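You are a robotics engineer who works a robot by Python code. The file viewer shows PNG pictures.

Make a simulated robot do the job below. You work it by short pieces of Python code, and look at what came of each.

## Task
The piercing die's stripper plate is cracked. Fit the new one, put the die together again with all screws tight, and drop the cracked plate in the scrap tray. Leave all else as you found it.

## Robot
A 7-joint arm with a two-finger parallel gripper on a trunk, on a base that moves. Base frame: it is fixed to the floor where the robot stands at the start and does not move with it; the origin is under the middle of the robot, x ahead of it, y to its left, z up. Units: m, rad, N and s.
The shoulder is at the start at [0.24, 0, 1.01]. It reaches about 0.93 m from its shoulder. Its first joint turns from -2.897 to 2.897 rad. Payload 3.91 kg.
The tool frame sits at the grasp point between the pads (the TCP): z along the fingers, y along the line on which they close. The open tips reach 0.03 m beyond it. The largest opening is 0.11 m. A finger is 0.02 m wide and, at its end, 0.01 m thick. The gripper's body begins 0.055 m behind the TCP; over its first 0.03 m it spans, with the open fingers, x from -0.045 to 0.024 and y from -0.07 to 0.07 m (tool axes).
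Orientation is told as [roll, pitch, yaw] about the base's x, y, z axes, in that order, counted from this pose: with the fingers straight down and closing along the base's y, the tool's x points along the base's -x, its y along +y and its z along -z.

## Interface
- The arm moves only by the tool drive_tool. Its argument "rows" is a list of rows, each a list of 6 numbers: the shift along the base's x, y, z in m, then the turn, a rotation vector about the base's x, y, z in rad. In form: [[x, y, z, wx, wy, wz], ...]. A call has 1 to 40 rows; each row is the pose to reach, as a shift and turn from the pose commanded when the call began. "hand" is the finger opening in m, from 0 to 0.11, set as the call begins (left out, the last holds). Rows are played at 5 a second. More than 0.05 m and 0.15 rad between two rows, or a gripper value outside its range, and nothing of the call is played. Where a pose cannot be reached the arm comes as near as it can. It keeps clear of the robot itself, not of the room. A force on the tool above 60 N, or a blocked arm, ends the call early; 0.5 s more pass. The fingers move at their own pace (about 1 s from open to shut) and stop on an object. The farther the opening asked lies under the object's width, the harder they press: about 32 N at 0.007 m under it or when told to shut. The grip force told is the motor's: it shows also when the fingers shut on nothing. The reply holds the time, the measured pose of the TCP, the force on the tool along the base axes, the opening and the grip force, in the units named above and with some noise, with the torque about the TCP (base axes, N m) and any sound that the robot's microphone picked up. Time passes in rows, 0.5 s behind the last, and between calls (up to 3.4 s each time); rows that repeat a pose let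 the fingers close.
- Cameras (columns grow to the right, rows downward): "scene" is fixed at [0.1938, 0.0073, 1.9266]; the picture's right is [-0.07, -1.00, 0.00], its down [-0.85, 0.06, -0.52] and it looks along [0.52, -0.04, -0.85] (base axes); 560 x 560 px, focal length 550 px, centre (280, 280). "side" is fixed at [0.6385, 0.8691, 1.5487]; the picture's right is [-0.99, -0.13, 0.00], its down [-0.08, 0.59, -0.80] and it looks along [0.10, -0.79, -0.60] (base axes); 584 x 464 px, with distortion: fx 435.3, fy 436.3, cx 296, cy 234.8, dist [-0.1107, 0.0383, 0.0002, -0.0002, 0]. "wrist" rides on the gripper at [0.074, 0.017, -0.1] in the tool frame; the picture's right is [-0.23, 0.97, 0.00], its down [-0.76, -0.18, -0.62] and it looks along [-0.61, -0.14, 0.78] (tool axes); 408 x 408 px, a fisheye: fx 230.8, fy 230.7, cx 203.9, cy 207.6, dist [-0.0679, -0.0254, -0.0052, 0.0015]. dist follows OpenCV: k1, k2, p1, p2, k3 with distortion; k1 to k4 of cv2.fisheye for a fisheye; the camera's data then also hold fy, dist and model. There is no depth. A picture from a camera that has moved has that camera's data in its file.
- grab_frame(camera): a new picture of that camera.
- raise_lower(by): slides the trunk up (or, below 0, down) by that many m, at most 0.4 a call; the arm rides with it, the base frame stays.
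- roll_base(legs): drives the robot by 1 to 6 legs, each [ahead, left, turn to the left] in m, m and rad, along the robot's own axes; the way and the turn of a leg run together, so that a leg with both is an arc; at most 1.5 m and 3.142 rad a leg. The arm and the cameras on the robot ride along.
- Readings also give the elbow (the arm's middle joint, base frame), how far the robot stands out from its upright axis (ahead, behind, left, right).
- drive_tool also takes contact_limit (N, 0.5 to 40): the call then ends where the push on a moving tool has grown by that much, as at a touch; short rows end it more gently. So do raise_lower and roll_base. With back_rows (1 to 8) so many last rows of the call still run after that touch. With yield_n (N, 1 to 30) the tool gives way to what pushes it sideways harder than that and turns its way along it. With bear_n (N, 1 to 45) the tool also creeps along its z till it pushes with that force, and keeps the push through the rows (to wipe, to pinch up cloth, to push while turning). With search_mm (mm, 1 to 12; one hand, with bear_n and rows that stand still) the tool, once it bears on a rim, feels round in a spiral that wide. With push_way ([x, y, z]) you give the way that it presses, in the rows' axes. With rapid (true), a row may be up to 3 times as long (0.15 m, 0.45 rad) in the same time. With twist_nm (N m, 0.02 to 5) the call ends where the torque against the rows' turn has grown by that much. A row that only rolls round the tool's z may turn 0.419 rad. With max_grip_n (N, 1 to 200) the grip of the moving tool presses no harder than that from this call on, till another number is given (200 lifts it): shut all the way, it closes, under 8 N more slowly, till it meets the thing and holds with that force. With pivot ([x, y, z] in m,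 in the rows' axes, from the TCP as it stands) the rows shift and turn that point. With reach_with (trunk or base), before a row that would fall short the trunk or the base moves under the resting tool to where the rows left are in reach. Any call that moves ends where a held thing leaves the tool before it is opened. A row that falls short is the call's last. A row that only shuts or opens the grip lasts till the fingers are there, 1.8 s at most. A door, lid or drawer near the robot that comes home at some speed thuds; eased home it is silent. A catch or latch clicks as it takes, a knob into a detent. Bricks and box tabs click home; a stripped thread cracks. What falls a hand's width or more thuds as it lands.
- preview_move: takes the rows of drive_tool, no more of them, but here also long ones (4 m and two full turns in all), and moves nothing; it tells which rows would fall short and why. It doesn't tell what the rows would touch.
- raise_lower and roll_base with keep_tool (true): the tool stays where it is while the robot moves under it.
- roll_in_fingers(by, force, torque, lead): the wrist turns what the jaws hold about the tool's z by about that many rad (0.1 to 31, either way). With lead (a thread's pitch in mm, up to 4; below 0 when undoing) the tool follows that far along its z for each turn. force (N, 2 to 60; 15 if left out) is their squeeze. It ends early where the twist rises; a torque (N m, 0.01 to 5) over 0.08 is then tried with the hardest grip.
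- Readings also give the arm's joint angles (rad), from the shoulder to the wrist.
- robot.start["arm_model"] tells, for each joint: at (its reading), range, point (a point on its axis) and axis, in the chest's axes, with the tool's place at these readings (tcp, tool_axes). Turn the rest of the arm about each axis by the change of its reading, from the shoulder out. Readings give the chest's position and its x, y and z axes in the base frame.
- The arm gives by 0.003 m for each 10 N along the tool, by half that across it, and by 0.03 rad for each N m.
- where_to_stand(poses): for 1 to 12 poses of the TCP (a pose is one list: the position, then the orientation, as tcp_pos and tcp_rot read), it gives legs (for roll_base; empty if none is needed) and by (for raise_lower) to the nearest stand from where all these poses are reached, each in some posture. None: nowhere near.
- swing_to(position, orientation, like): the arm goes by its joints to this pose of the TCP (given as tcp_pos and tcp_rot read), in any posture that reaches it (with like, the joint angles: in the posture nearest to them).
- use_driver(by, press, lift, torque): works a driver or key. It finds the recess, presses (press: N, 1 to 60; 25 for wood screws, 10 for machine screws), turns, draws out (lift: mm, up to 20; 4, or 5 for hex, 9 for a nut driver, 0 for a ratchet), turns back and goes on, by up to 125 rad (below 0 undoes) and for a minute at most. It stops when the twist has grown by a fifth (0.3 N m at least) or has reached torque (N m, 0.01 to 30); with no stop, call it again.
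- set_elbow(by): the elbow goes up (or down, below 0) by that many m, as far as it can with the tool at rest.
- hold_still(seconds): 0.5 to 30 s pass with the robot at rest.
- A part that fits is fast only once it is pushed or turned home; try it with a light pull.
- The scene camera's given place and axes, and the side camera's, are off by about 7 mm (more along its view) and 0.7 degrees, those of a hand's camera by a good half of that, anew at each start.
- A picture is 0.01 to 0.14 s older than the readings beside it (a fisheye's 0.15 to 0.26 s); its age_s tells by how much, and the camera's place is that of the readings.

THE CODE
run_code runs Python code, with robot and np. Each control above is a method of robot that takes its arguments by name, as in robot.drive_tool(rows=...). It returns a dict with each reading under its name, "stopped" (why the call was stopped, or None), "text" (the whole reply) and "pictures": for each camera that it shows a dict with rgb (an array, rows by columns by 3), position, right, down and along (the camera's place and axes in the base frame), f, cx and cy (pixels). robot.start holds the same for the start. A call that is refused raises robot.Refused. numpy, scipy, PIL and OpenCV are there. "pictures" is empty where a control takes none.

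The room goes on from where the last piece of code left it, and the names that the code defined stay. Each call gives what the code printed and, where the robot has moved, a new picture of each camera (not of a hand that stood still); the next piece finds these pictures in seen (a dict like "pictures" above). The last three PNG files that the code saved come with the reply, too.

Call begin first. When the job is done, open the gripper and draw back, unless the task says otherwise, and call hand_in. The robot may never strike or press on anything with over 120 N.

Request:
begin()

```text
The code runs in /workdir/runs/start0.
time_s: 0.0
tcp_pos: [0.1931, -0.3596, 1.0373]
tcp_rot: [0.001, -0.001, 0.0]
contact_force: [-0.3, -0.1, 0.5]
torque: [-0.01, 0.01, -0.01]
width: 0.1101
grip_force: 0.0
joint angles: [0.518, 2.002, 1.143, 2.063, 0.988, 1.705, 0.422]
elbow: [0.5007, -0.1876, 1.1725]
trunk travel left (down, up): [-0.525, 0.157]
robot x, y, heading: [0.0, -0.0014, -0.004]
stands out: [0.57, 0.34, 0.34, 0.429]
chest position: [0.1403, 0.0001, 1.0103]
chest axes: [[1.0, 0.0, 0.0], [0.0, 1.0, 0.0], [0.0, 0.0, 1.0]]
at 0 s; pictures: scene, wrist, side
```

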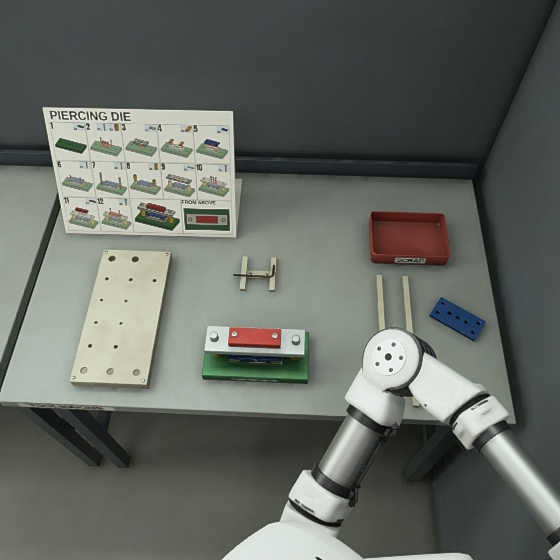

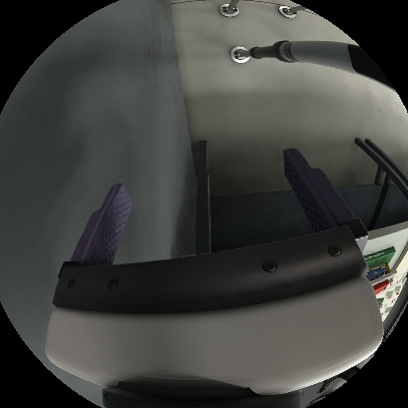

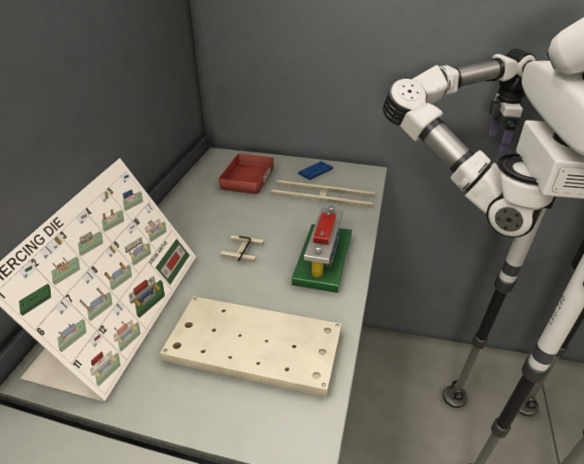

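```python
from PIL import Image
import cv2, json
print(robot.start.keys())
for k,v in robot.start.items():
    if k!='pictures': print(k, v)
P=robot.start['pictures']
for c in P:
    print(c,{k:(v if k!='rgb' else v.shape) for k,v in P[c].items()})
def crop(img,box,s,name):
    im=Image.fromarray(img).crop(box); im=im.resize((int(im.width*s),int(im.height*s)),Image.LANCZOS); im.save(name)
crop(P['scene']['rgb'],(35,100,245,245),6,'a.png')
crop(P['scene']['rgb'],(180,240,330,400),7,'b.png')
crop(P['side']['rgb'],(200,140,400,310),6,'c.png')
```

```text
dict_keys(['stopped', 'text', 'time_s', 'tcp_pos', 'tcp_rot', 'contact_force', 'torque', 'width', 'grip_force', 'joint angles', 'elbow', 'trunk travel left (down, up)', 'robot x, y, heading', 'stands out', 'chest position', 'chest axes', 'pictures', 'arm_model'])
stopped None
text time_s: 0.0
tcp_pos: [0.1931, -0.3596, 1.0373]
tcp_rot: [0.001, -0.001, 0.0]
contact_force: [-0.3, -0.1, 0.5]
torque: [-0.01, 0.01, -0.01]
width: 0.1101
grip_force: 0.0
joint angles: [0.518, 2.002, 1.143, 2.063, 0.988, 1.705, 0.422]
elbow: [0.5007, -0.1876, 1.1725]
trunk travel left (down, up): [-0.525, 0.157]
robot x, y, heading: [0.0, -0.0014, -0.004]
stands out: [0.57, 0.34, 0.34, 0.429]
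chest position: [0.1403, 0.0001, 1.0103]
chest axes: [[1.0, 0.0, 0.0], [0.0, 1.0, 0.0], [0.0, 0.0, 1.0]]
time_s 0.0
tcp_pos [0.1931, -0.3596, 1.0373]
tcp_rot [0.001, -0.001, 0.0]
contact_force [-0.3, -0.1, 0.5]
torque [-0.01, 0.01, -0.01]
width 0.1101
grip_force 0.0
joint angles [0.518, 2.002, 1.143, 2.063, 0.988, 1.705, 0.422]
elbow [0.5007, -0.1876, 1.1725]
trunk travel left (down, up) [-0.525, 0.157]
robot x, y, heading [0.0, -0.0014, -0.004]
stands out [0.57, 0.34, 0.34, 0.429]
chest position [0.1403, 0.0001, 1.0103]
chest axes [[1.0, 0.0, 0.0], [0.0, 1.0, 0.0], [0.0, 0.0, 1.0]]
arm_model {'at': [0.51906, 2.00189, 1.14354, 2.06385, 0.98698, 1.70484, 0.42324], 'range': [[-2.86234, 2.86234], [-1.15192, 2.16421], [-2.56563, 2.56563], [0.03491, 2.56563], [-2.86234, 2.86234], [-2.00713, 2.00713], [-3.00197, 3.00197]], 'point': [[0.1, 0.0, 0.1], [0.1, 0.0, 0.0], [0.1852, -0.0487, 0.0451], [0.3627, -0.1871, 0.1637], [0.2731, -0.2598, 0.1984], [0.0519, -0.3594, 0.2312], [0.0519, -0.3594, 0.1612]], 'axis': [[0.0, 0.0, -1.0], [-0.4961, -0.8683, 0.0], [0.7888, -0.4507, 0.4179], [0.1247, -0.5484, -0.8268], [-0.9035, -0.4071, 0.1337], [0.4108, -0.9117, 0.0001], [0.0, -0.0001, -1.0]], 'slides': [False, False, False, False, False, False, False], 'tcp': [0.0519, -0.3595, 0.0262], 'tool_axes': [[-1.0, -0.0002, 0.0], [-0.0002, 1.0, -0.0001], [0.0, -0.0001, -1.0]]}
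scene {'position': array([0.1938, 0.0073, 1.9266]), 'right': array([-0.0683, -0.9977,  0.    ]), 'down': array([-0.852 ,  0.0584, -0.5202]), 'along': array([ 0.519 , -0.0356, -0.854 ]), 'f': 550.0, 'cx': 280.0, 'cy': 280.0, 'age_s': 0.04, 'rgb': (560, 560, 3)}
wrist {'position': array([ 0.119 , -0.3421,  1.1367]), 'right': array([0.226 , 0.9741, 0.0015]), 'down': array([ 0.7618, -0.1777,  0.623 ]), 'along': array([ 0.6071, -0.1397, -0.7823]), 'f': 230.8, 'cx': 203.9, 'cy': 207.6, 'fy': 230.7, 'dist': array([-0.0679, -0.0254, -0.0052,  0.0015]), 'model': 'fisheye', 'age_s': 0.257, 'rgb': (408, 408, 3)}
side {'position': array([0.6385, 0.8691, 1.5487]), 'right': array([-0.9918, -0.1278,  0.    ]), 'down': array([-0.0765,  0.5935, -0.8012]), 'along': array([ 0.1024, -0.7946, -0.5984]), 'f': 435.3, 'cx': 296.0, 'cy': 234.8, 'fy': 436.3, 'dist': array([-0.1107,  0.0383,  0.0002, -0.0002,  0.    ]), 'model': 'radial', 'age_s': 0.04, 'rgb': (464, 584, 3)}
at 0 s; pictures: a.png, b.png, c.png
```

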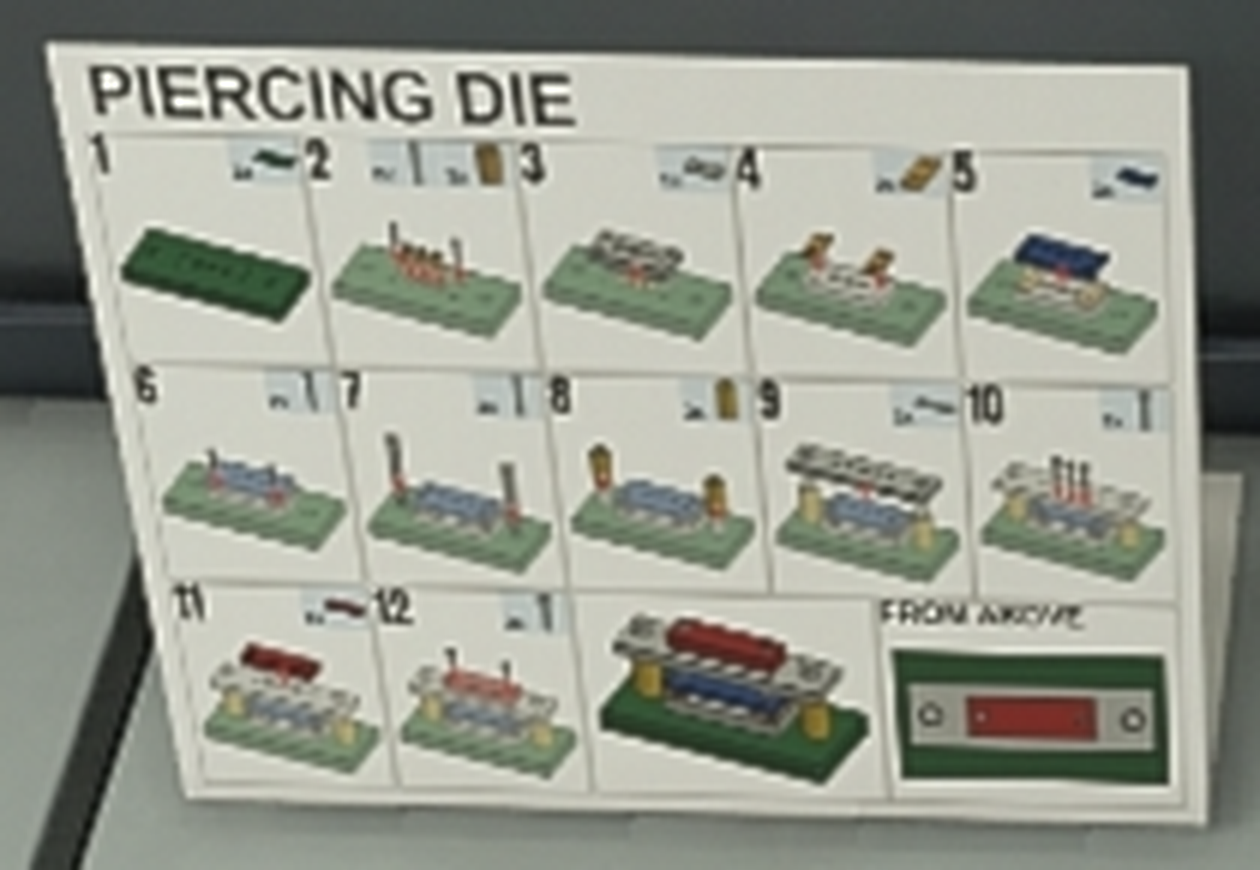

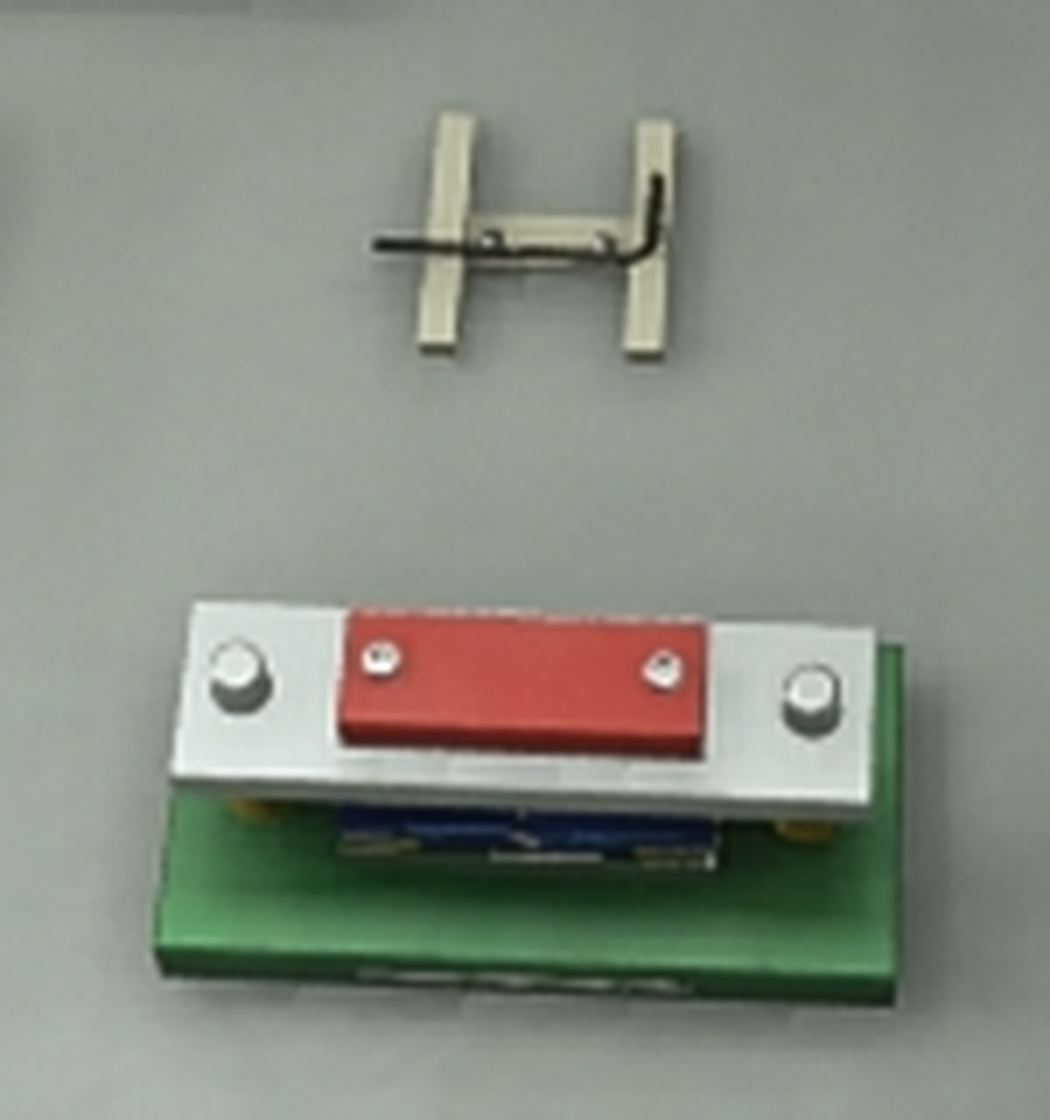

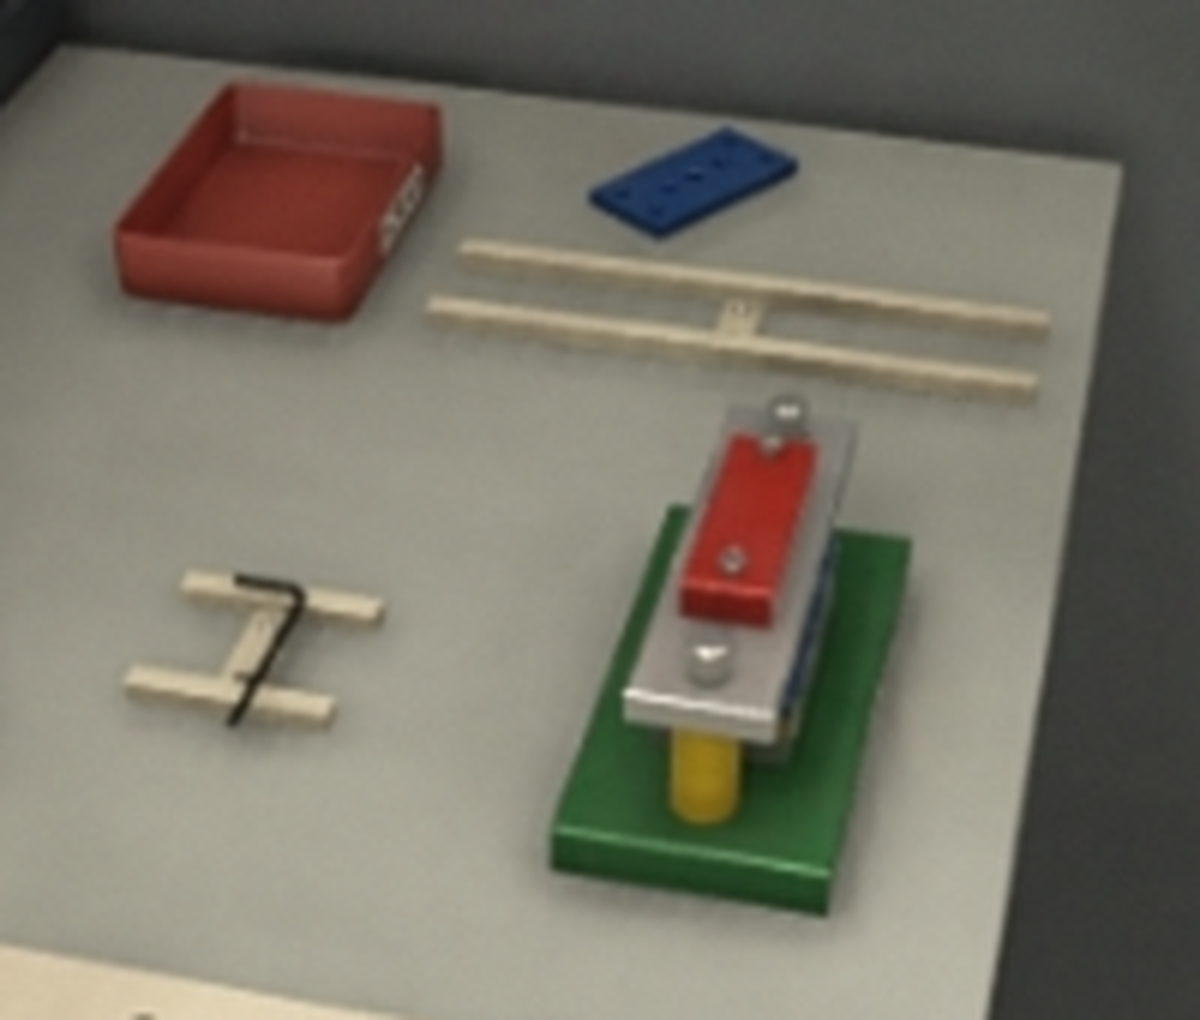

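```python
from scipy.spatial.transform import Rotation as Rot
from scipy.optimize import least_squares
np.set_printoptions(precision=4,suppress=True,linewidth=160)
def camR(c): return np.array([c['right'],c['down'],c['along']],float)
def camK(c): return np.array([[c['f'],0,c['cx']],[0,c.get('fy',c['f']),c['cy']],[0,0,1]],float)
def ray(c,uv):
    uv=np.array(uv,float).reshape(-1,1,2)
    m=c.get('model')
    if m=='fisheye':
        p=uv.reshape(-1,2); xd=(p[:,0]-c['cx'])/c['f']; yd=(p[:,1]-c['cy'])/c['fy']; td=np.hypot(xd,yd)+1e-12
        k=c['dist']; t=td.copy()
        for _ in range(30):
            f=t*(1+k[0]*t**2+k[1]*t**4+k[2]*t**6+k[3]*t**8)-td
            df=1+3*k[0]*t**2+5*k[1]*t**4+7*k[2]*t**6+9*k[3]*t**8
            t=t-f/df
        d=np.stack([np.sin(t)*xd/td,np.sin(t)*yd/td,np.cos(t)],1)
    else:
        n=cv2.undistortPoints(uv,camK(c),np.array(c['dist'],float) if 'dist' in c else None).reshape(-1,2)
        d=np.c_[n,np.ones(len(n))]
    d=d@camR(c); d/=np.linalg.norm(d,axis=1,keepdims=True)
    return d if len(d)>1 else d[0]
def proj(c,X):
    X=np.array(X,float); one=X.ndim==1; X=X.reshape(-1,3)
    q=(X-np.array(c['position']))@camR(c).T
    m=c.get('model')
    if m=='fisheye':
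        r=np.hypot(q[:,0],q[:,1])+1e-12; t=np.arctan2(r,q[:,2]); k=c['dist']
        td=t*(1+k[0]*t**2+k[1]*t**4+k[2]*t**6+k[3]*t**8)
        uv=np.stack([c['cx']+c['f']*td*q[:,0]/r,c['cy']+c['fy']*td*q[:,1]/r],1)
    else:
        uv=cv2.projectPoints(q.reshape(-1,1,3),np.zeros(3),np.zeros(3),camK(c),np.array(c['dist'],float) if 'dist' in c else np.zeros(5))[0].reshape(-1,2)
    return uv[0] if one else uv
def onz(c,uv,z):
    d=ray(c,uv); p=np.array(c['position'])
    if d.ndim==1: return p+d*(z-p[2])/d[2]
    return p+d*((z-p[2])/d[:,2])[:,None]
def tri(obs):
    A=np.zeros((3,3));b=np.zeros(3)
    for c,uv in obs:
        d=ray(c,uv);M=np.eye(3)-np.outer(d,d);A+=M;b+=M@np.array(c['position'])
    X=np.linalg.solve(A,b)
    return X,[np.round(proj(c,X)-np.array(uv),1) for c,uv in obs]
S=P['scene'];D=P['side']
def b2(u,v): return (180+u/7-.5,240+v/7-.5)
def c2(u,v): return (200+u/6-.5,140+v/6-.5)
for n,a,b in [('postL',b2(236,662),c2(708,655)),('postR',b2(813,685),c2(788,410)),('scrL',b2(380,657),c2(733,558)),('scrR',b2(662,667),c2(770,443)),
  ('base nearL',b2(157,945),c2(830,872)),('base nearR',b2(897,975),c2(910,540)),('holder nearL',b2(173,775),c2(778,712)),('holder farL',b2(192,603),c2(626,692)),
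  ('key long tip',b2(375,244),c2(232,722)),('key short tip',b2(657,176),c2(236,578)),
  ('table corner',(514,424),(386.5,167.5)),('board nearL',(70,382),(329,390)),('board farL',(104,250),(160,355)),('board farR',(170,252),(193,296)),('board nearR',(149,385),(340,322)),
  ('newplate',(458,318),(315.5,170)),('railA far',(380,276),(272,190.5)),('railB far',(405,276),(277,181.5))]:
    print(n,*tri([(S,a),(D,b)]))
```

```text
postL [0.684  0.106  0.9369] [array([ 0.6, -2.4]), array([1.8, 1.2])]
postR [ 0.6642 -0.057   0.9415] [array([ 0.6, -2.8]), array([1.8, 1.2])]
scrL [0.6774 0.064  0.9509] [array([ 0.7, -3.1]), array([2.3, 1.5])]
scrR [ 0.6686 -0.0148  0.9519] [array([ 0.7, -3.2]), array([2.2, 1.5])]
base nearL [0.6315 0.1369 0.8608] [array([ 0.8, -2.7]), array([2.1, 1.3])]
base nearR [ 0.6069 -0.0791  0.863 ] [array([ 0.7, -2.9]), array([1.9, 1.2])]
holder nearL [0.6554 0.1247 0.9273] [array([ 0.7, -2.8]), array([2.2, 1.4])]
holder farL [0.7116 0.1195 0.9257] [array([ 0.7, -3.3]), array([2.6, 1.7])]
key long tip [0.8803 0.0682 0.8491] [array([ 0.5, -3.3]), array([2.5, 1.8])]
key short tip [ 0.9005 -0.0265  0.8506] [array([ 0.4, -3.6]), array([2.5, 1.9])]
table corner [ 0.4932 -0.4825  0.8438] [array([ 0.6, -3.9]), array([1.9, 1.2])]
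board nearL [0.6342 0.4085 0.8535] [array([ 0.7, -1.6]), array([1.6, 1. ])]
board farL [0.9685 0.3734 0.8488] [array([ 0.3, -2.8]), array([2.7, 1.9])]
board farR [0.9479 0.2147 0.8579] [array([ 0.4, -3.6]), array([3.1, 2.2])]
board nearR [0.6196 0.2449 0.8556] [array([ 1.1, -3.4]), array([2.9, 1.7])]
newplate [ 0.7334 -0.4259  0.8463] [array([ 0.5, -3.3]), array([1.7, 1.3])]
railA far [ 0.8537 -0.271   0.8483] [array([ 0.5, -3.6]), array([2.1, 1.6])]
railB far [ 0.8483 -0.3283  0.8487] [array([ 0.4, -3.1]), array([1.8, 1.4])]
at 0 s; pictures: none, as the robot has not moved
```

```python
R0=np.diag([-1.,1,-1])
def Rof(rpy): return Rot.from_euler('xyz',rpy).as_matrix()@R0
def rpyof(R): return Rot.from_matrix(R@R0.T).as_euler('xyz')
last=robot.start
LOG=[]
def upd(r,pr=True):
    global last
    last=r
    if pr: st(r)
    return r
def st(r=None):
    r=r or last
    print('t',r['time_s'],'pos',r['tcp_pos'],'rot',r['tcp_rot'],'F',r['contact_force'],'T',r['torque'],'w',r['width'],'g',r['grip_force'],'stop:',r['stopped'])
    known=('time_s','tcp_pos','tcp_rot','contact_force','torque','width','grip_force','joint angles','elbow','trunk travel','robot x, y','stands out','chest ','at ')
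    for l in r['text'].split('\n'):
        if not l.startswith(known): print('   >>',l)
def pos(): return np.array(last['tcp_pos'],float)
def Rcur(): return Rof(last['tcp_rot'])
def mkrows(dp,dw,step=0.03,astep=0.1,n=None,hold=0):
    dp=np.array(dp,float);dw=np.array(dw,float)
    if n is None: n=int(max(1,np.ceil(np.linalg.norm(dp)/step),np.ceil(np.linalg.norm(dw)/astep)))
    rows=[list(np.r_[dp,dw]*(i+1)/n) for i in range(n)]
    return rows+[rows[-1]]*hold
def delta(p=None,R=None):
    dp=np.zeros(3) if p is None else np.array(p,float)-pos()
    if R is not None and np.shape(R)==(3,): R=Rof(R)
    dw=np.zeros(3) if R is None else Rot.from_matrix(R@Rcur().T).as_rotvec()
    return dp,dw
def goto(p=None,R=None,step=0.03,astep=0.1,pr=True,hold=0,**kw):
    dp,dw=delta(p,R)
    rows=mkrows(dp,dw,step,astep,hold=hold)
    assert len(rows)<=40,len(rows)
    return upd(robot.drive_tool(rows=rows,**kw),pr)
def rel(dp=(0,0,0),dw=(0,0,0),step=0.03,astep=0.1,n=None,pr=True,hold=0,**kw):
    return upd(robot.drive_tool(rows=mkrows(dp,dw,step,astep,n,hold),**kw),pr)
def prev(p=None,R=None):
    dp,dw=delta(p,R)
    r=robot.preview_move(rows=mkrows(dp,dw,0.05,0.15)); print(r['text']); return r
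def snap(c='wrist'):
    r=robot.grab_frame(camera=c); return r['pictures'][c]
def save(c,name,box=None,s=3):
    img=c['rgb'] if isinstance(c,dict) else c
    if box is None: box=(0,0,img.shape[1],img.shape[0])
    crop(img,box,s,name)
upd(robot.raise_lower(by=0.12))
prev([0.55,-0.0,1.15],[0,0,0])
print(last['text'])
```

```text
t 2.1 pos [0.1924, -0.3597, 1.1552] rot [0.001, -0.001, 0.0] F [0.4, -0.8, 0.1] T [0.02, 0.04, 0.01] w 0.1101 g 0.0 stop: None
every row is in reach
time_s: 2.1
tcp_pos: [0.1924, -0.3597, 1.1552]
tcp_rot: [0.001, -0.001, 0.0]
contact_force: [0.4, -0.8, 0.1]
torque: [0.02, 0.04, 0.01]
width: 0.1101
grip_force: 0.0
joint angles: [0.52, 2.0, 1.143, 2.065, 0.988, 1.705, 0.422]
elbow: [0.5015, -0.1848, 1.2932]
trunk travel left (down, up): [-0.645, 0.037]
robot x, y, heading: [0.0, -0.0014, -0.004]
stands out: [0.57, 0.34, 0.34, 0.429]
chest position: [0.1397, 0.0005, 1.1297]
chest axes: [[1.0, 0.0, -0.0001], [0.0, 1.0, 0.0], [0.0001, 0.0, 1.0]]
at 2 s; pictures: scene, wrist, side
```

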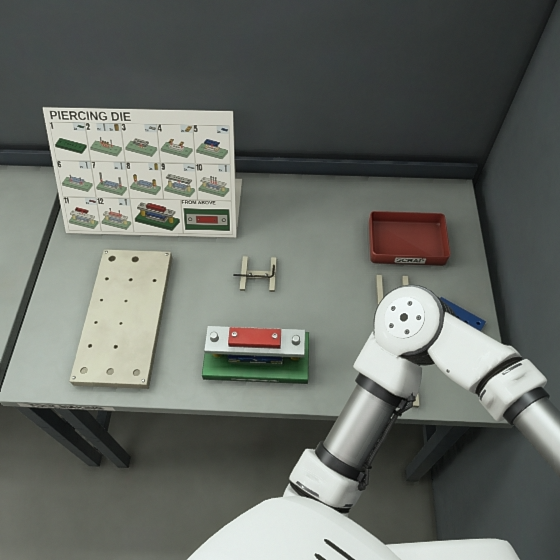

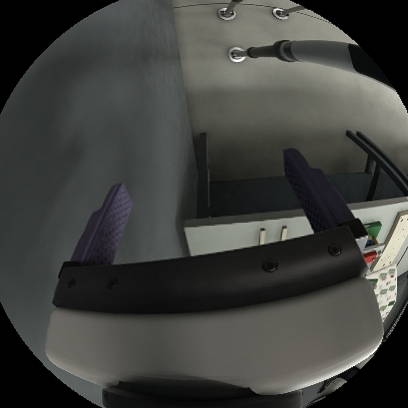

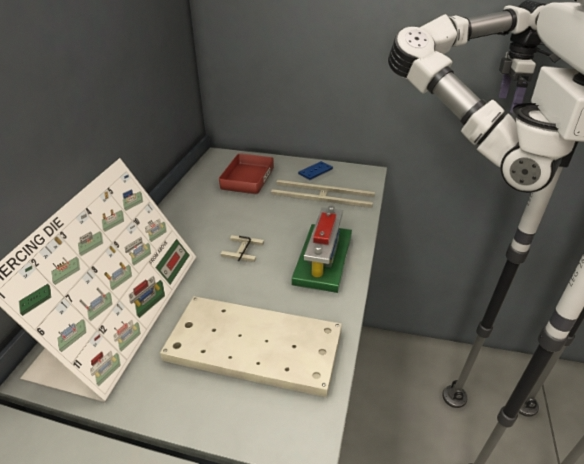

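```python
goto([0.5,-0.3,1.15],[0,0,0],step=0.04)
goto([0.68,0.02,1.08],[0,0,0],step=0.04,hold=2)
print(last['text'])
save(snap(),'a.png',s=3)
```

```text
t 4.1 pos [0.5002, -0.2983, 1.1504] rot [0.001, 0.001, -0.002] F [-0.8, -0.8, 0.1] T [0.01, -0.01, -0.01] w 0.1101 g 0.0 stop: None
   >> joints allow a turn about the tool's z of: [1.745, -4.363]
t 6.7 pos [0.681, 0.0207, 1.0812] rot [0.001, 0.001, 0.0] F [0.7, 0.3, 0.7] T [0.01, 0.02, 0.03] w 0.1101 g 0.1 stop: None
   >> mean force: [0.89, 0.39, -0.39]
   >> joints allow a turn about the tool's z of: [0.873, -5.236]
time_s: 6.7
tcp_pos: [0.681, 0.0207, 1.0812]
tcp_rot: [0.001, 0.001, 0.0]
contact_force: [0.7, 0.3, 0.7]
mean force: [0.89, 0.39, -0.39]
torque: [0.01, 0.02, 0.03]
width: 0.1101
grip_force: 0.1
joint angles: [-1.054, 1.826, 1.326, 1.927, 1.243, 1.702, 2.217]
elbow: [0.4386, 0.2842, 1.2281]
joints allow a turn about the tool's z of: [0.873, -5.236]
trunk travel left (down, up): [-0.645, 0.037]
robot x, y, heading: [0.0, -0.0014, -0.004]
stands out: [0.732, 0.34, 0.354, 0.34]
chest position: [0.1394, -0.0001, 1.1287]
chest axes: [[1.0, -0.0001, 0.0], [0.0001, 1.0, 0.0001], [0.0, -0.0001, 1.0]]
at 7 s; pictures: scene, wrist, side, a.png
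```

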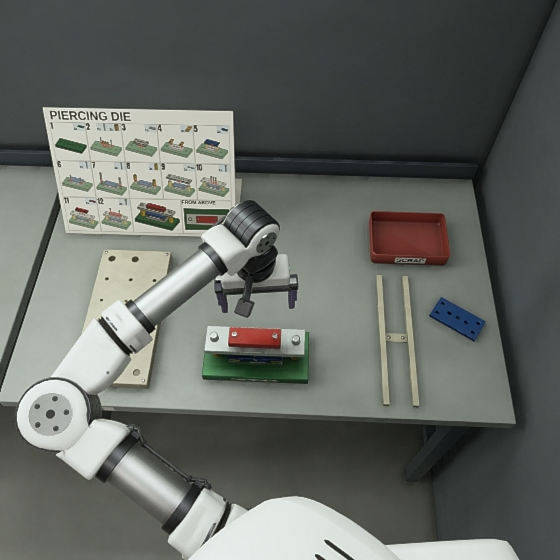

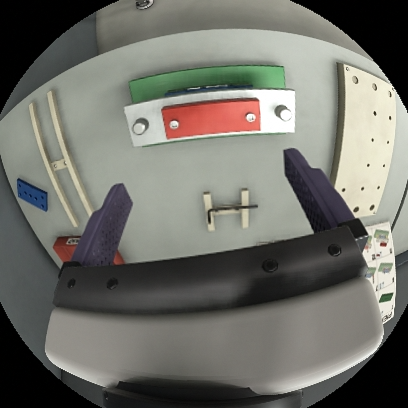

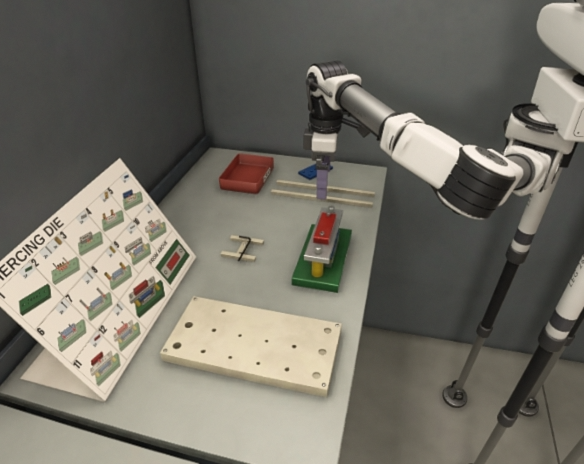

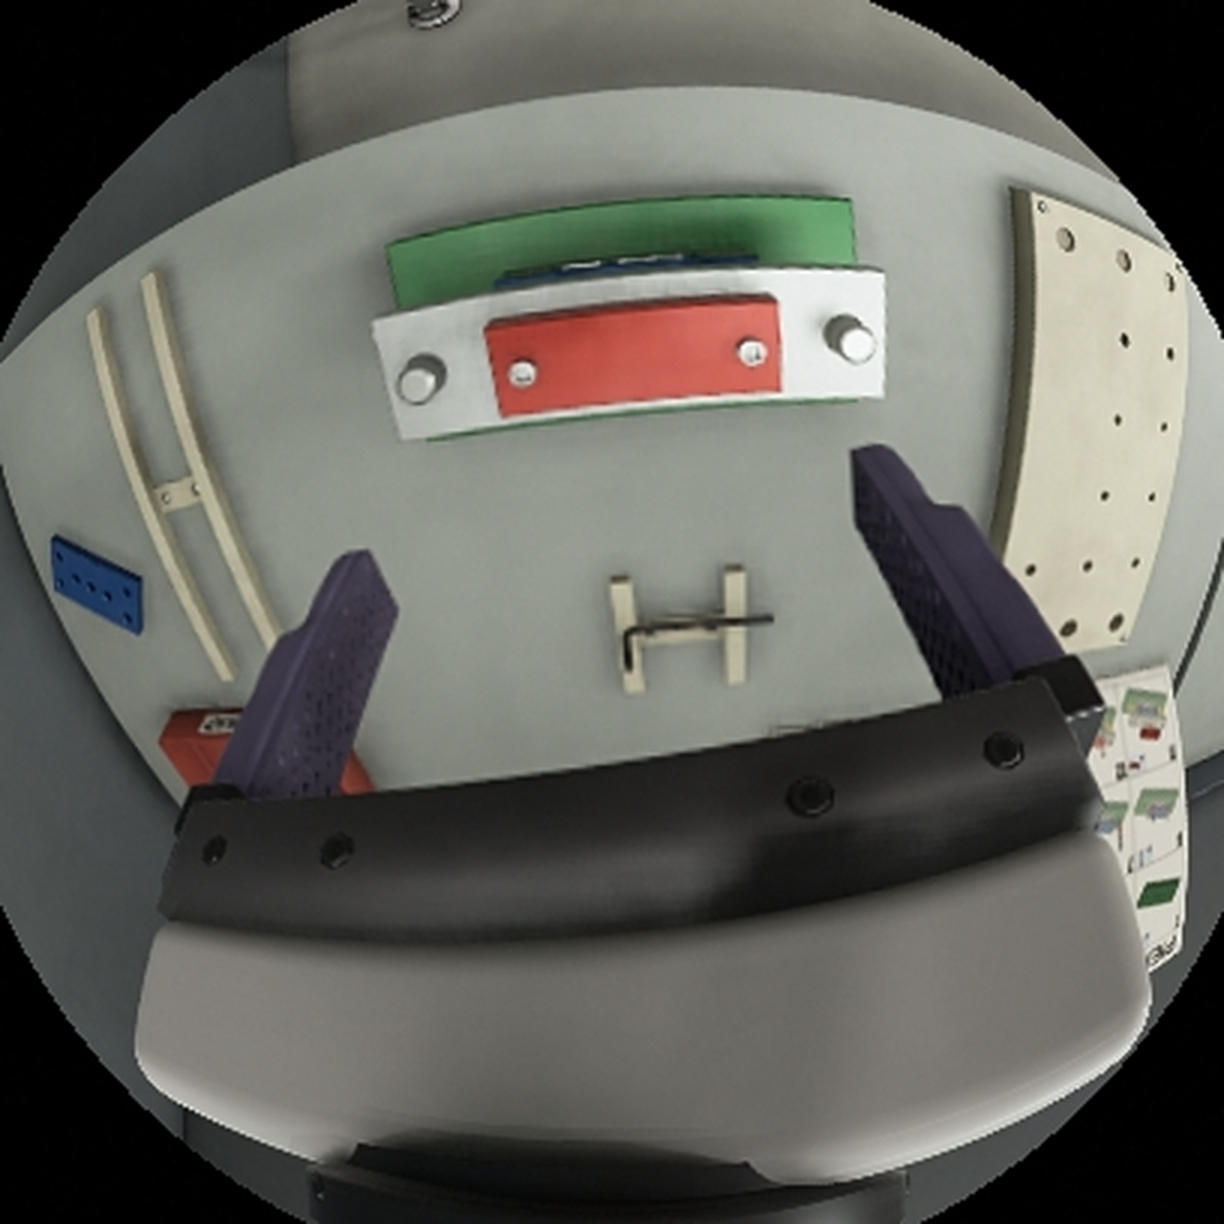

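```python
sh={}
for n,a,b in [('TR',(233,110.5),(120.5,158)),('BR',(235.5,237),(197,258)),('BL',(65.5,232.5),(104,401))]:
    X,e=tri([(S,a),(D,b)]); sh[n]=X; print(n,X,e)
def avg(c='wrist',n=4):
    cs=[snap(c) for _ in range(n)]
    o=dict(cs[-1]); o['rgb']=np.mean([x['rgb'].astype(float) for x in cs],0).round().astype(np.uint8)
    for k in ('position','right','down','along'): o[k]=np.mean([np.array(x[k],float) for x in cs],0)
    o['tcp']=pos();o['R']=Rcur()
    return o
def ortho(c,o,ex,ey,w,h,ppm,name=None,grid=None):
    # plane view, centre o, right ex, down ey
    W=int(w*ppm);H=int(h*ppm)
    u,v=np.meshgrid((np.arange(W)-W/2+.5)/ppm,(np.arange(H)-H/2+.5)/ppm)
    X=np.array(o)+u[...,None]*np.array(ex)+v[...,None]*np.array(ey)
    uv=proj(c,X.reshape(-1,3)).reshape(H,W,2).astype(np.float32)
    im=cv2.remap(c['rgb'],uv[...,0],uv[...,1],cv2.INTER_CUBIC)
    if name: Image.fromarray(im).save(name)
    return im
def view(c,target,fov=0.5,N=1000,name=None,up=(0,0,1)):
    p=np.array(c['position']); a=np.array(target)-p; d=np.linalg.norm(a); a/=d
    r=np.cross(a,up); r/=np.linalg.norm(r); dn=np.cross(a,r)
    w=2*d*np.tan(fov/2)
    return ortho(c,target,r,dn,w,w,N/w,name)
CAMP=np.array([0.074,0.017,-0.1])
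c=snap(); Rt=Rcur()
print((np.array(c['position'])-pos())@Rt, camR(c)@Rt)
```

```text
TR [1.1422 0.0453 1.1017] [array([-0.2, -3.8]), array([2.7, 2.5])]
BR [0.9923 0.0609 0.838 ] [array([ 0.2, -2.5]), array([1.9, 1.4])]
BL [1.0413 0.4794 0.832 ] [array([ 0.3, -3.2]), array([3.5, 2.4])]
[ 0.075   0.0171 -0.0997] [[-0.2286  0.9735  0.0028]
 [-0.761  -0.1769 -0.6242]
 [-0.6073 -0.1449  0.7812]]
at 7 s; pictures: none, as the robot has not moved
```

```python
ex=sh['BR']-sh['BL']; ex[2]=0; SW=np.linalg.norm(ex); ex/=SW
ey=sh['BR']-sh['TR']; ey-=ex*(ey@ex); SH=np.linalg.norm(ey); ey/=SH
nrm=np.cross(ey,ex); print(SW,SH,ex,ey,nrm)
sc=sh['BR']-ex*SW/2-ey*SH/2; print(sc)
Rv=Rof([0,-0.95,-0.117])
def campose(cp,R): return np.array(cp)-R@CAMP
tp=campose(sc+nrm*0.21+ey*(-0.03),Rv); print(tp)
prev(tp,Rv)
goto([0.75,0.1,1.14],[0,-0.5,-0.1])
goto(tp,Rv,hold=2)
c=avg(); ortho(c,sc,ex,ey,0.46,0.34,3000,'a.png')
print(last['elbow'],last['joint angles'])
```

```text
0.42136034969864306 0.3037123757192307 [-0.1162 -0.9932  0.    ] [-0.4928  0.0577 -0.8682] [-0.8623  0.1009  0.4962]
[1.0917 0.2614 0.9698]
[1.0469 0.2494 1.1021]
would fall short: row 8, 9 (row 8: joint 7 at its end (1 is at the shoulder); short by 0.025 m and 0.052 rad; another posture of the arm reaches the last pose; with reach_with the robot looks for a place from which the rows are in reach)
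t 8.4 pos [0.7479, 0.0961, 1.1382] rot [-0.006, -0.497, -0.096] F [-0.3, -0.3, 0.5] T [0.0, -0.01, 0.03] w 0.1101 g 0.1 stop: None
   >> joints allow a turn about the tool's z of: [0.524, -5.411]
t 10.9 pos [0.9787, 0.2136, 1.1106] rot [0.0, -0.846, -0.116] F [0.5, -0.4, 0.6] T [0.0, -0.02, -0.01] w 0.1101 g 0.0 stop: None
   >> out of reach, approached as far as the arm can: row 10 (row 10: joint 7 at its end (1 is at the shoulder); short by 0.023 m and 0.035 rad)
   >> joints allow a turn about the tool's z of: [0.0, -5.934]
[0.4696, 0.2722, 1.1884] [-0.963, 1.712, 1.461, 1.162, 1.578, 0.887, 3.018]
at 11 s; pictures: scene, wrist, side, a.png
```

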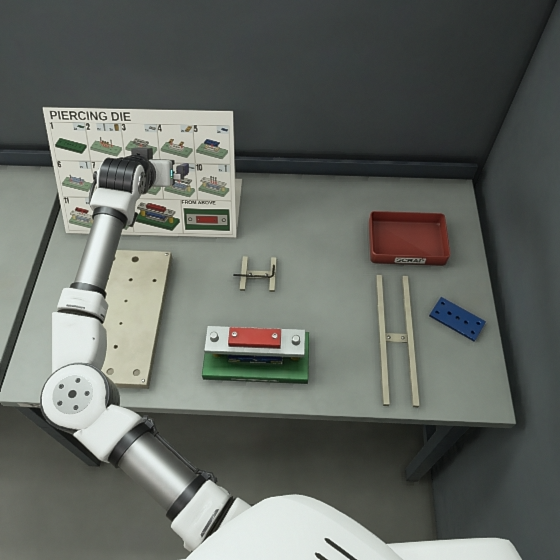

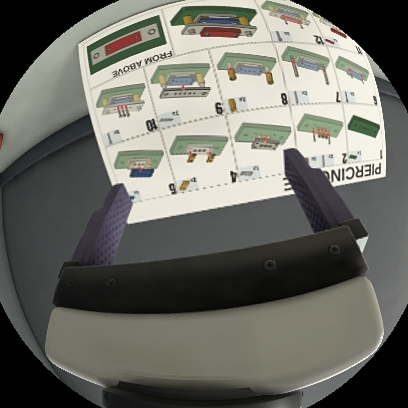

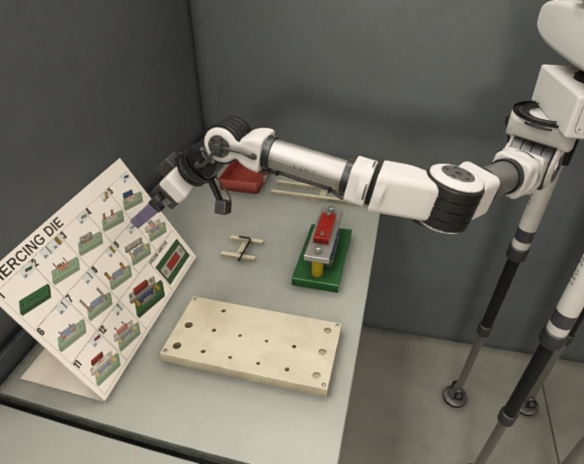

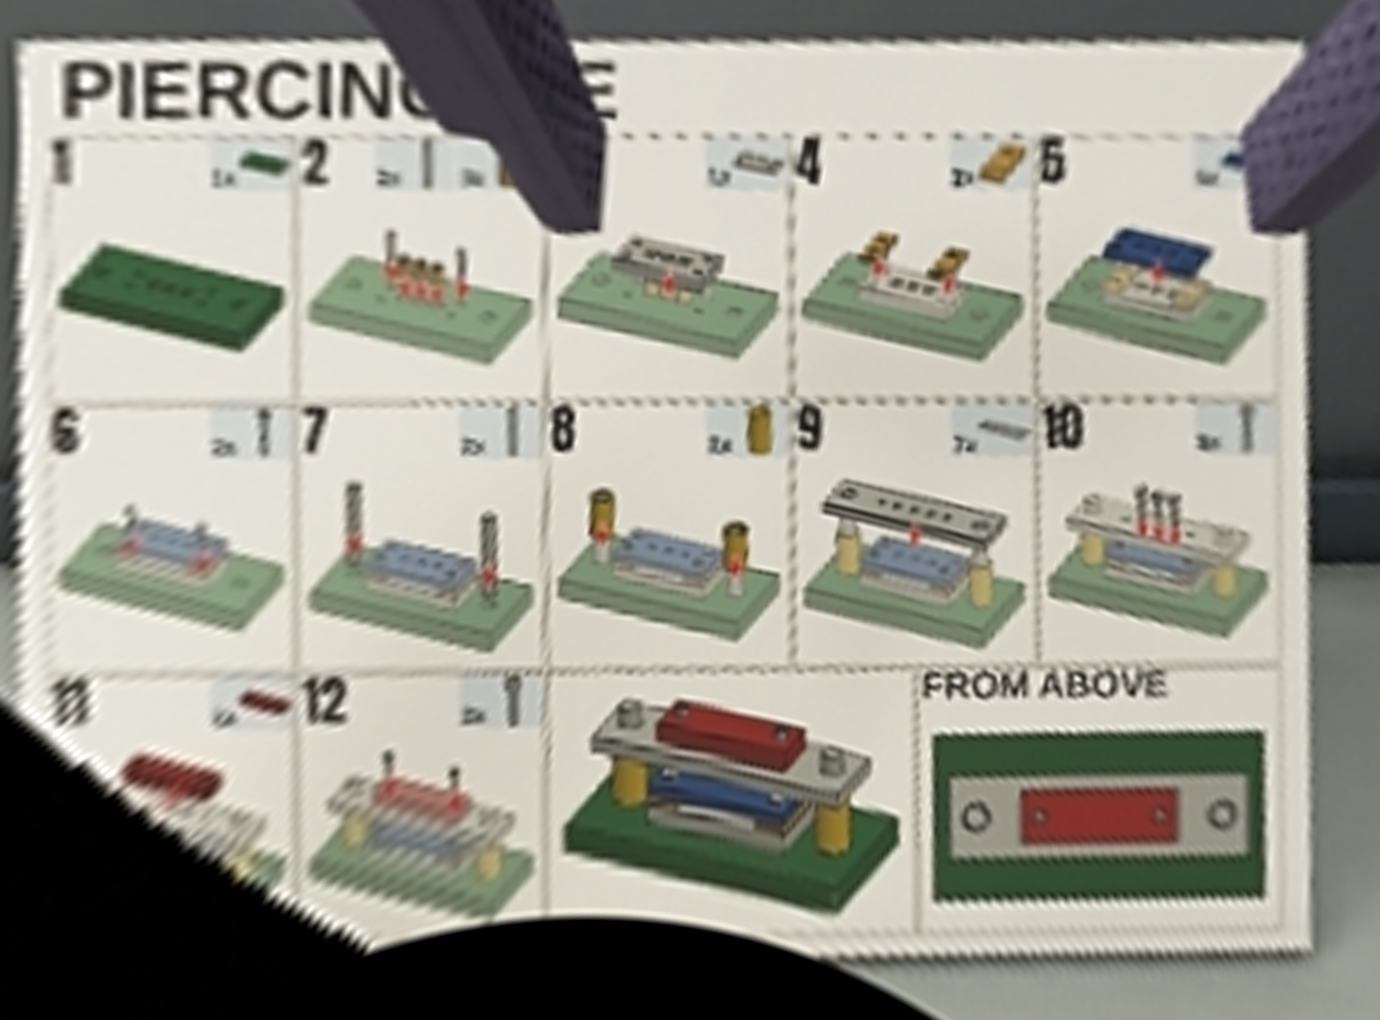

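```python
goto([0.82,0.25,1.12],[0,-0.3,0])
goto([0.82,0.31,1.0],[0,0,0],hold=3)
rs=[robot.grab_frame(camera='wrist') for _ in range(8)]
print(rs[0].keys()); print(rs[0]['text'])
for r in rs:
    c=r['pictures']['wrist']; print(r.get('tcp_pos'),r.get('tcp_rot'),np.array(c['position']),np.array(c['along']),c['age_s'])
for i in range(5):
    r=robot.hold_still(seconds=0.5); print(r['time_s'],r['tcp_pos'],r['tcp_rot'],r['joint angles'])
upd(r)
save(avg(),'a.png')
```

```text
t 12.6 pos [0.8189, 0.2543, 1.1226] rot [0.004, -0.308, 0.0] F [-0.4, 0.2, -0.2] T [-0.02, 0.01, -0.03] w 0.1101 g 0.1 stop: None
   >> joints allow a turn about the tool's z of: [0.0, -5.934]
t 14.1 pos [0.8204, 0.289, 1.0505] rot [0.002, -0.12, 0.01] F [-0.1, 0.2, 0.9] T [-0.01, -0.01, 0.01] w 0.1101 g 0.1 stop: None
   >> out of reach, approached as far as the arm can: row 4 (row 4: joint 7 at its end (1 is at the shoulder); short by 0.027 m and 0.07 rad)
   >> joints allow a turn about the tool's z of: [0.0, -6.109]
dict_keys(['stopped', 'text', 'taken', 'pictures'])
taken
None None [0.7335 0.3041 1.1401] [ 0.6988 -0.1328 -0.7029] 0.25
None None [0.7335 0.3041 1.1401] [ 0.6988 -0.1328 -0.7029] 0.25
None None [0.7335 0.3041 1.1401] [ 0.6988 -0.1328 -0.7029] 0.25
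None None [0.7335 0.3041 1.1401] [ 0.6988 -0.1328 -0.7029] 0.25
None None [0.7335 0.3041 1.1401] [ 0.6988 -0.1328 -0.7029] 0.25
None None [0.7335 0.3041 1.1401] [ 0.6988 -0.1328 -0.7029] 0.25
None None [0.7335 0.3041 1.1401] [ 0.6988 -0.1328 -0.7029] 0.25
None None [0.7335 0.3041 1.1401] [ 0.6988 -0.1328 -0.7029] 0.25
14.6 [0.8204, 0.2889, 1.0509] [0.002, -0.12, 0.01] [-1.065, 1.637, 1.333, 1.187, 1.616, 1.696, 3.007]
15.1 [0.8203, 0.2889, 1.051] [0.002, -0.12, 0.01] [-1.065, 1.639, 1.333, 1.189, 1.616, 1.696, 3.007]
15.6 [0.8203, 0.2889, 1.051] [0.002, -0.12, 0.01] [-1.065, 1.639, 1.333, 1.189, 1.616, 1.696, 3.007]
16.1 [0.8203, 0.2889, 1.051] [0.002, -0.12, 0.01] [-1.065, 1.639, 1.333, 1.189, 1.616, 1.696, 3.007]
16.6 [0.8203, 0.2889, 1.051] [0.002, -0.12, 0.01] [-1.065, 1.639, 1.333, 1.189, 1.616, 1.696, 3.007]
t 16.6 pos [0.8203, 0.2889, 1.051] rot [0.002, -0.12, 0.01] F [-0.3, -0.5, 0.2] T [0.01, 0.02, -0.02] w 0.1101 g 0.1 stop: None
   >> mean force: [-0.02, 0.06, -0.16]
at 17 s; pictures: scene, wrist, side, a.png
```

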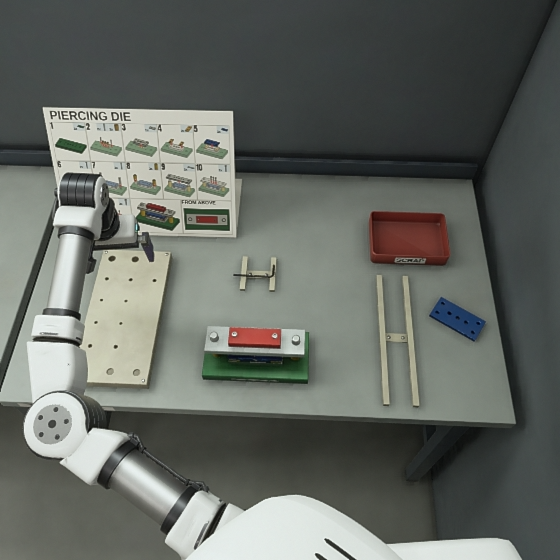

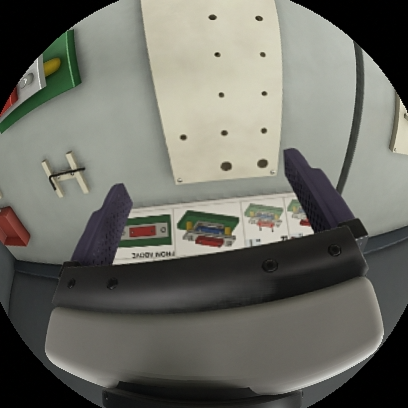

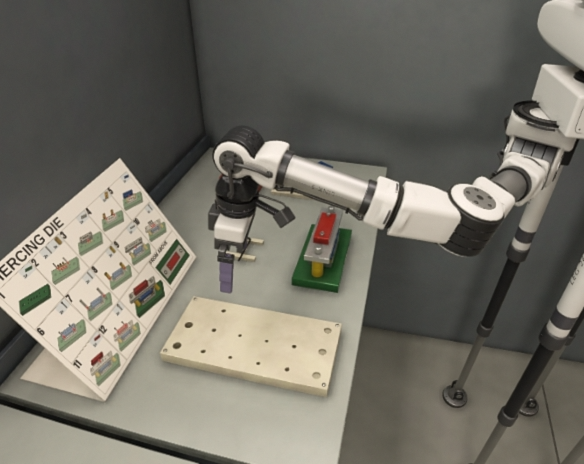

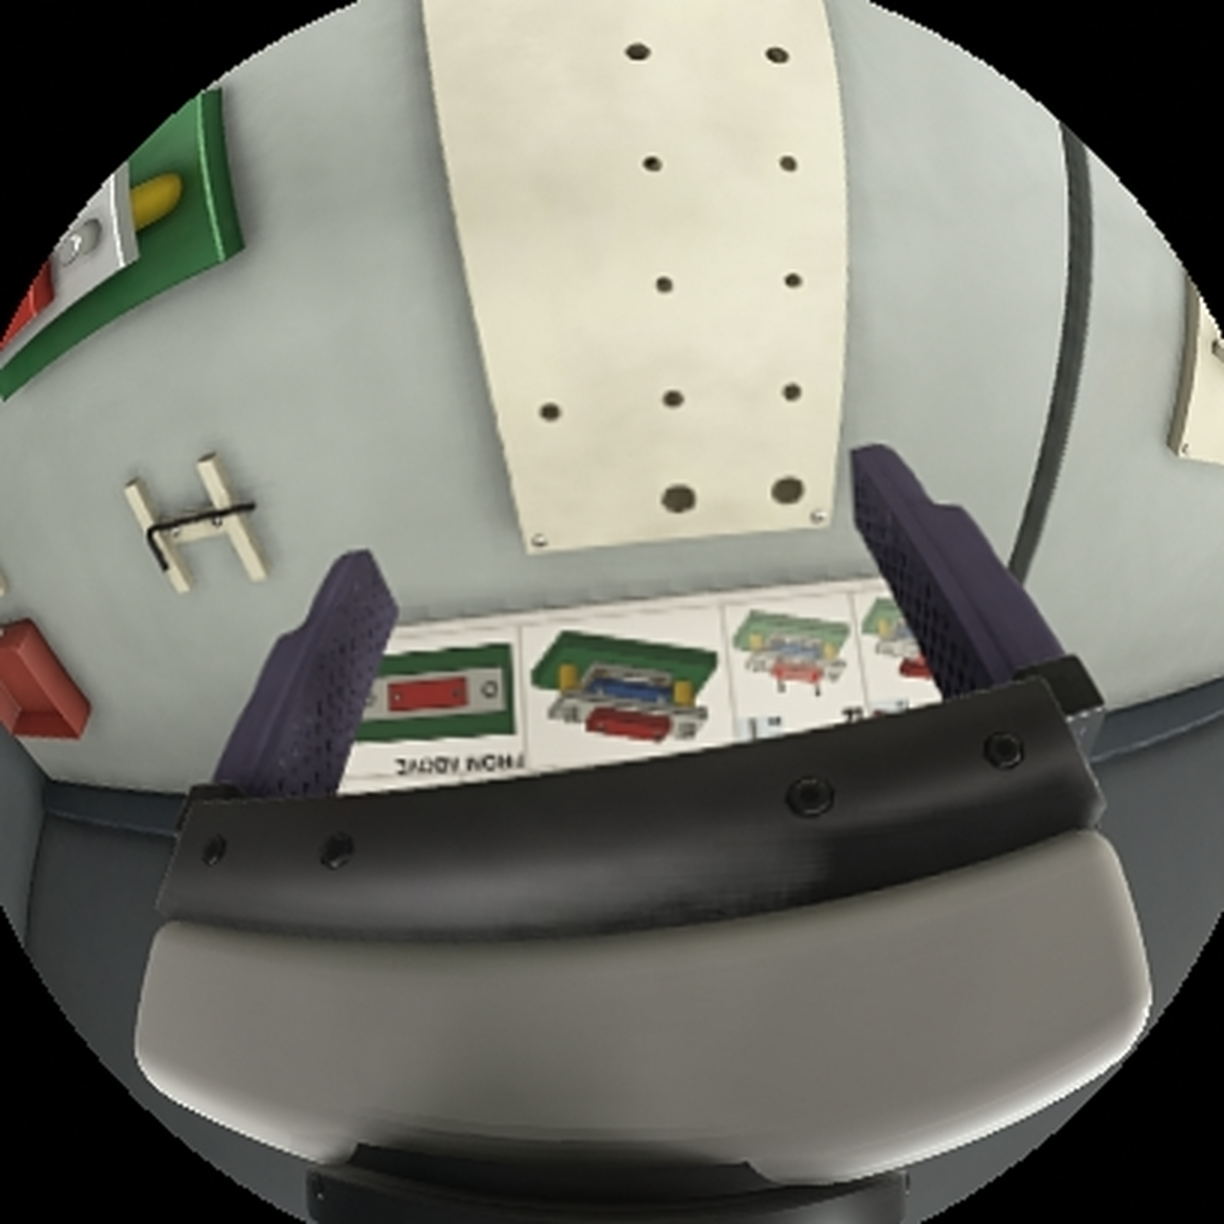

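```python
def shot(n=2,settle=0.6):
    upd(robot.hold_still(seconds=settle),False)
    return avg('wrist',n)
cal=[]
plan=[([0.78,0.31,1.02],[0,0,0.4]),([0.80,0.33,0.96],[0,0.0,0.5]),([0.78,0.35,0.99],[0,0,1.1]),([0.79,0.34,0.95],[0,0,1.57]),
      ([0.79,0.33,1.0],[0,0.3,1.57]),([0.78,0.32,0.97],[0.25,0,2.2]),([0.77,0.33,0.96],[0,0,3.0]),([0.76,0.33,1.02],[0,0.25,3.0]),([0.78,0.31,0.98],[-0.2,0,3.8]),([0.80,0.30,0.96],[0,0,4.6]),([0.80,0.30,1.02],[0,-0.2,4.6])]
for p,r in plan:
    goto(p,r,astep=0.14,pr=False); cal.append(shot()); print(last['tcp_pos'],last['tcp_rot'],last['joint angles'],last['elbow'])
def mosaic(ims,cols,name,s=1):
    ims=[i['rgb'] if isinstance(i,dict) else i for i in ims]
    h,w=ims[0].shape[:2]; rows=-(-len(ims)//cols); M=np.zeros((rows*h,cols*w,3),np.uint8)
    for i,m in enumerate(ims): M[i//cols*h:i//cols*h+h,i%cols*w:i%cols*w+w]=m
    save(M,name,s=s)
mosaic(cal,4,'a.png')
```

```text
[0.7784, 0.3081, 1.0179] [0.001, -0.001, 0.399] [-1.134, 1.607, 1.377, 1.244, 1.599, 1.765, 2.634] [0.4231, 0.3109, 1.1534]
[0.7994, 0.3299, 0.9604] [-0.003, 0.002, 0.502] [-1.08, 1.543, 1.436, 1.101, 1.653, 1.679, 2.625] [0.4391, 0.3037, 1.1307]
[0.7803, 0.3488, 0.9909] [-0.004, 0.002, 1.099] [-1.134, 1.58, 1.407, 1.127, 1.63, 1.719, 2.053] [0.4229, 0.3123, 1.1415]
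[0.7891, 0.3422, 0.9473] [0.003, 0.005, 1.568] [-1.108, 1.541, 1.443, 1.114, 1.651, 1.674, 1.576] [0.4322, 0.3073, 1.1186]
[0.7912, 0.329, 1.0003] [-0.005, 0.293, 1.569] [-1.056, 1.564, 1.311, 0.911, 1.44, 1.808, 1.672] [0.4491, 0.2942, 1.1286]
[0.7796, 0.3207, 0.9708] [0.256, -0.006, 2.202] [-0.986, 1.616, 1.508, 0.887, 1.445, 1.869, 1.012] [0.4681, 0.2814, 1.1407]
[0.7717, 0.3287, 0.9598] [0.002, 0.006, 2.999] [-1.182, 1.618, 1.518, 1.25, 1.541, 1.628, 0.072] [0.4107, 0.3192, 1.1401]
[0.7594, 0.3301, 1.02] [-0.001, 0.249, 3.0] [-1.346, 1.634, 1.393, 1.449, 1.525, 1.506, 0.026] [0.3541, 0.3388, 1.1528]
[0.7801, 0.3105, 0.9794] [-0.203, 0.002, -2.487] [-1.066, 1.707, 1.604, 1.216, 1.576, 1.731, -0.791] [0.4425, 0.297, 1.1696]
[0.7995, 0.2993, 0.9608] [0.002, 0.001, -1.678] [-1.089, 1.593, 1.511, 1.199, 1.573, 1.632, -1.573] [0.439, 0.303, 1.1442]
[0.7979, 0.3, 1.0202] [0.002, -0.204, -1.689] [-1.049, 1.634, 1.407, 1.011, 1.398, 1.77, -1.456] [0.4501, 0.2938, 1.1607]
at 39 s; pictures: scene, wrist, side, a.png
```

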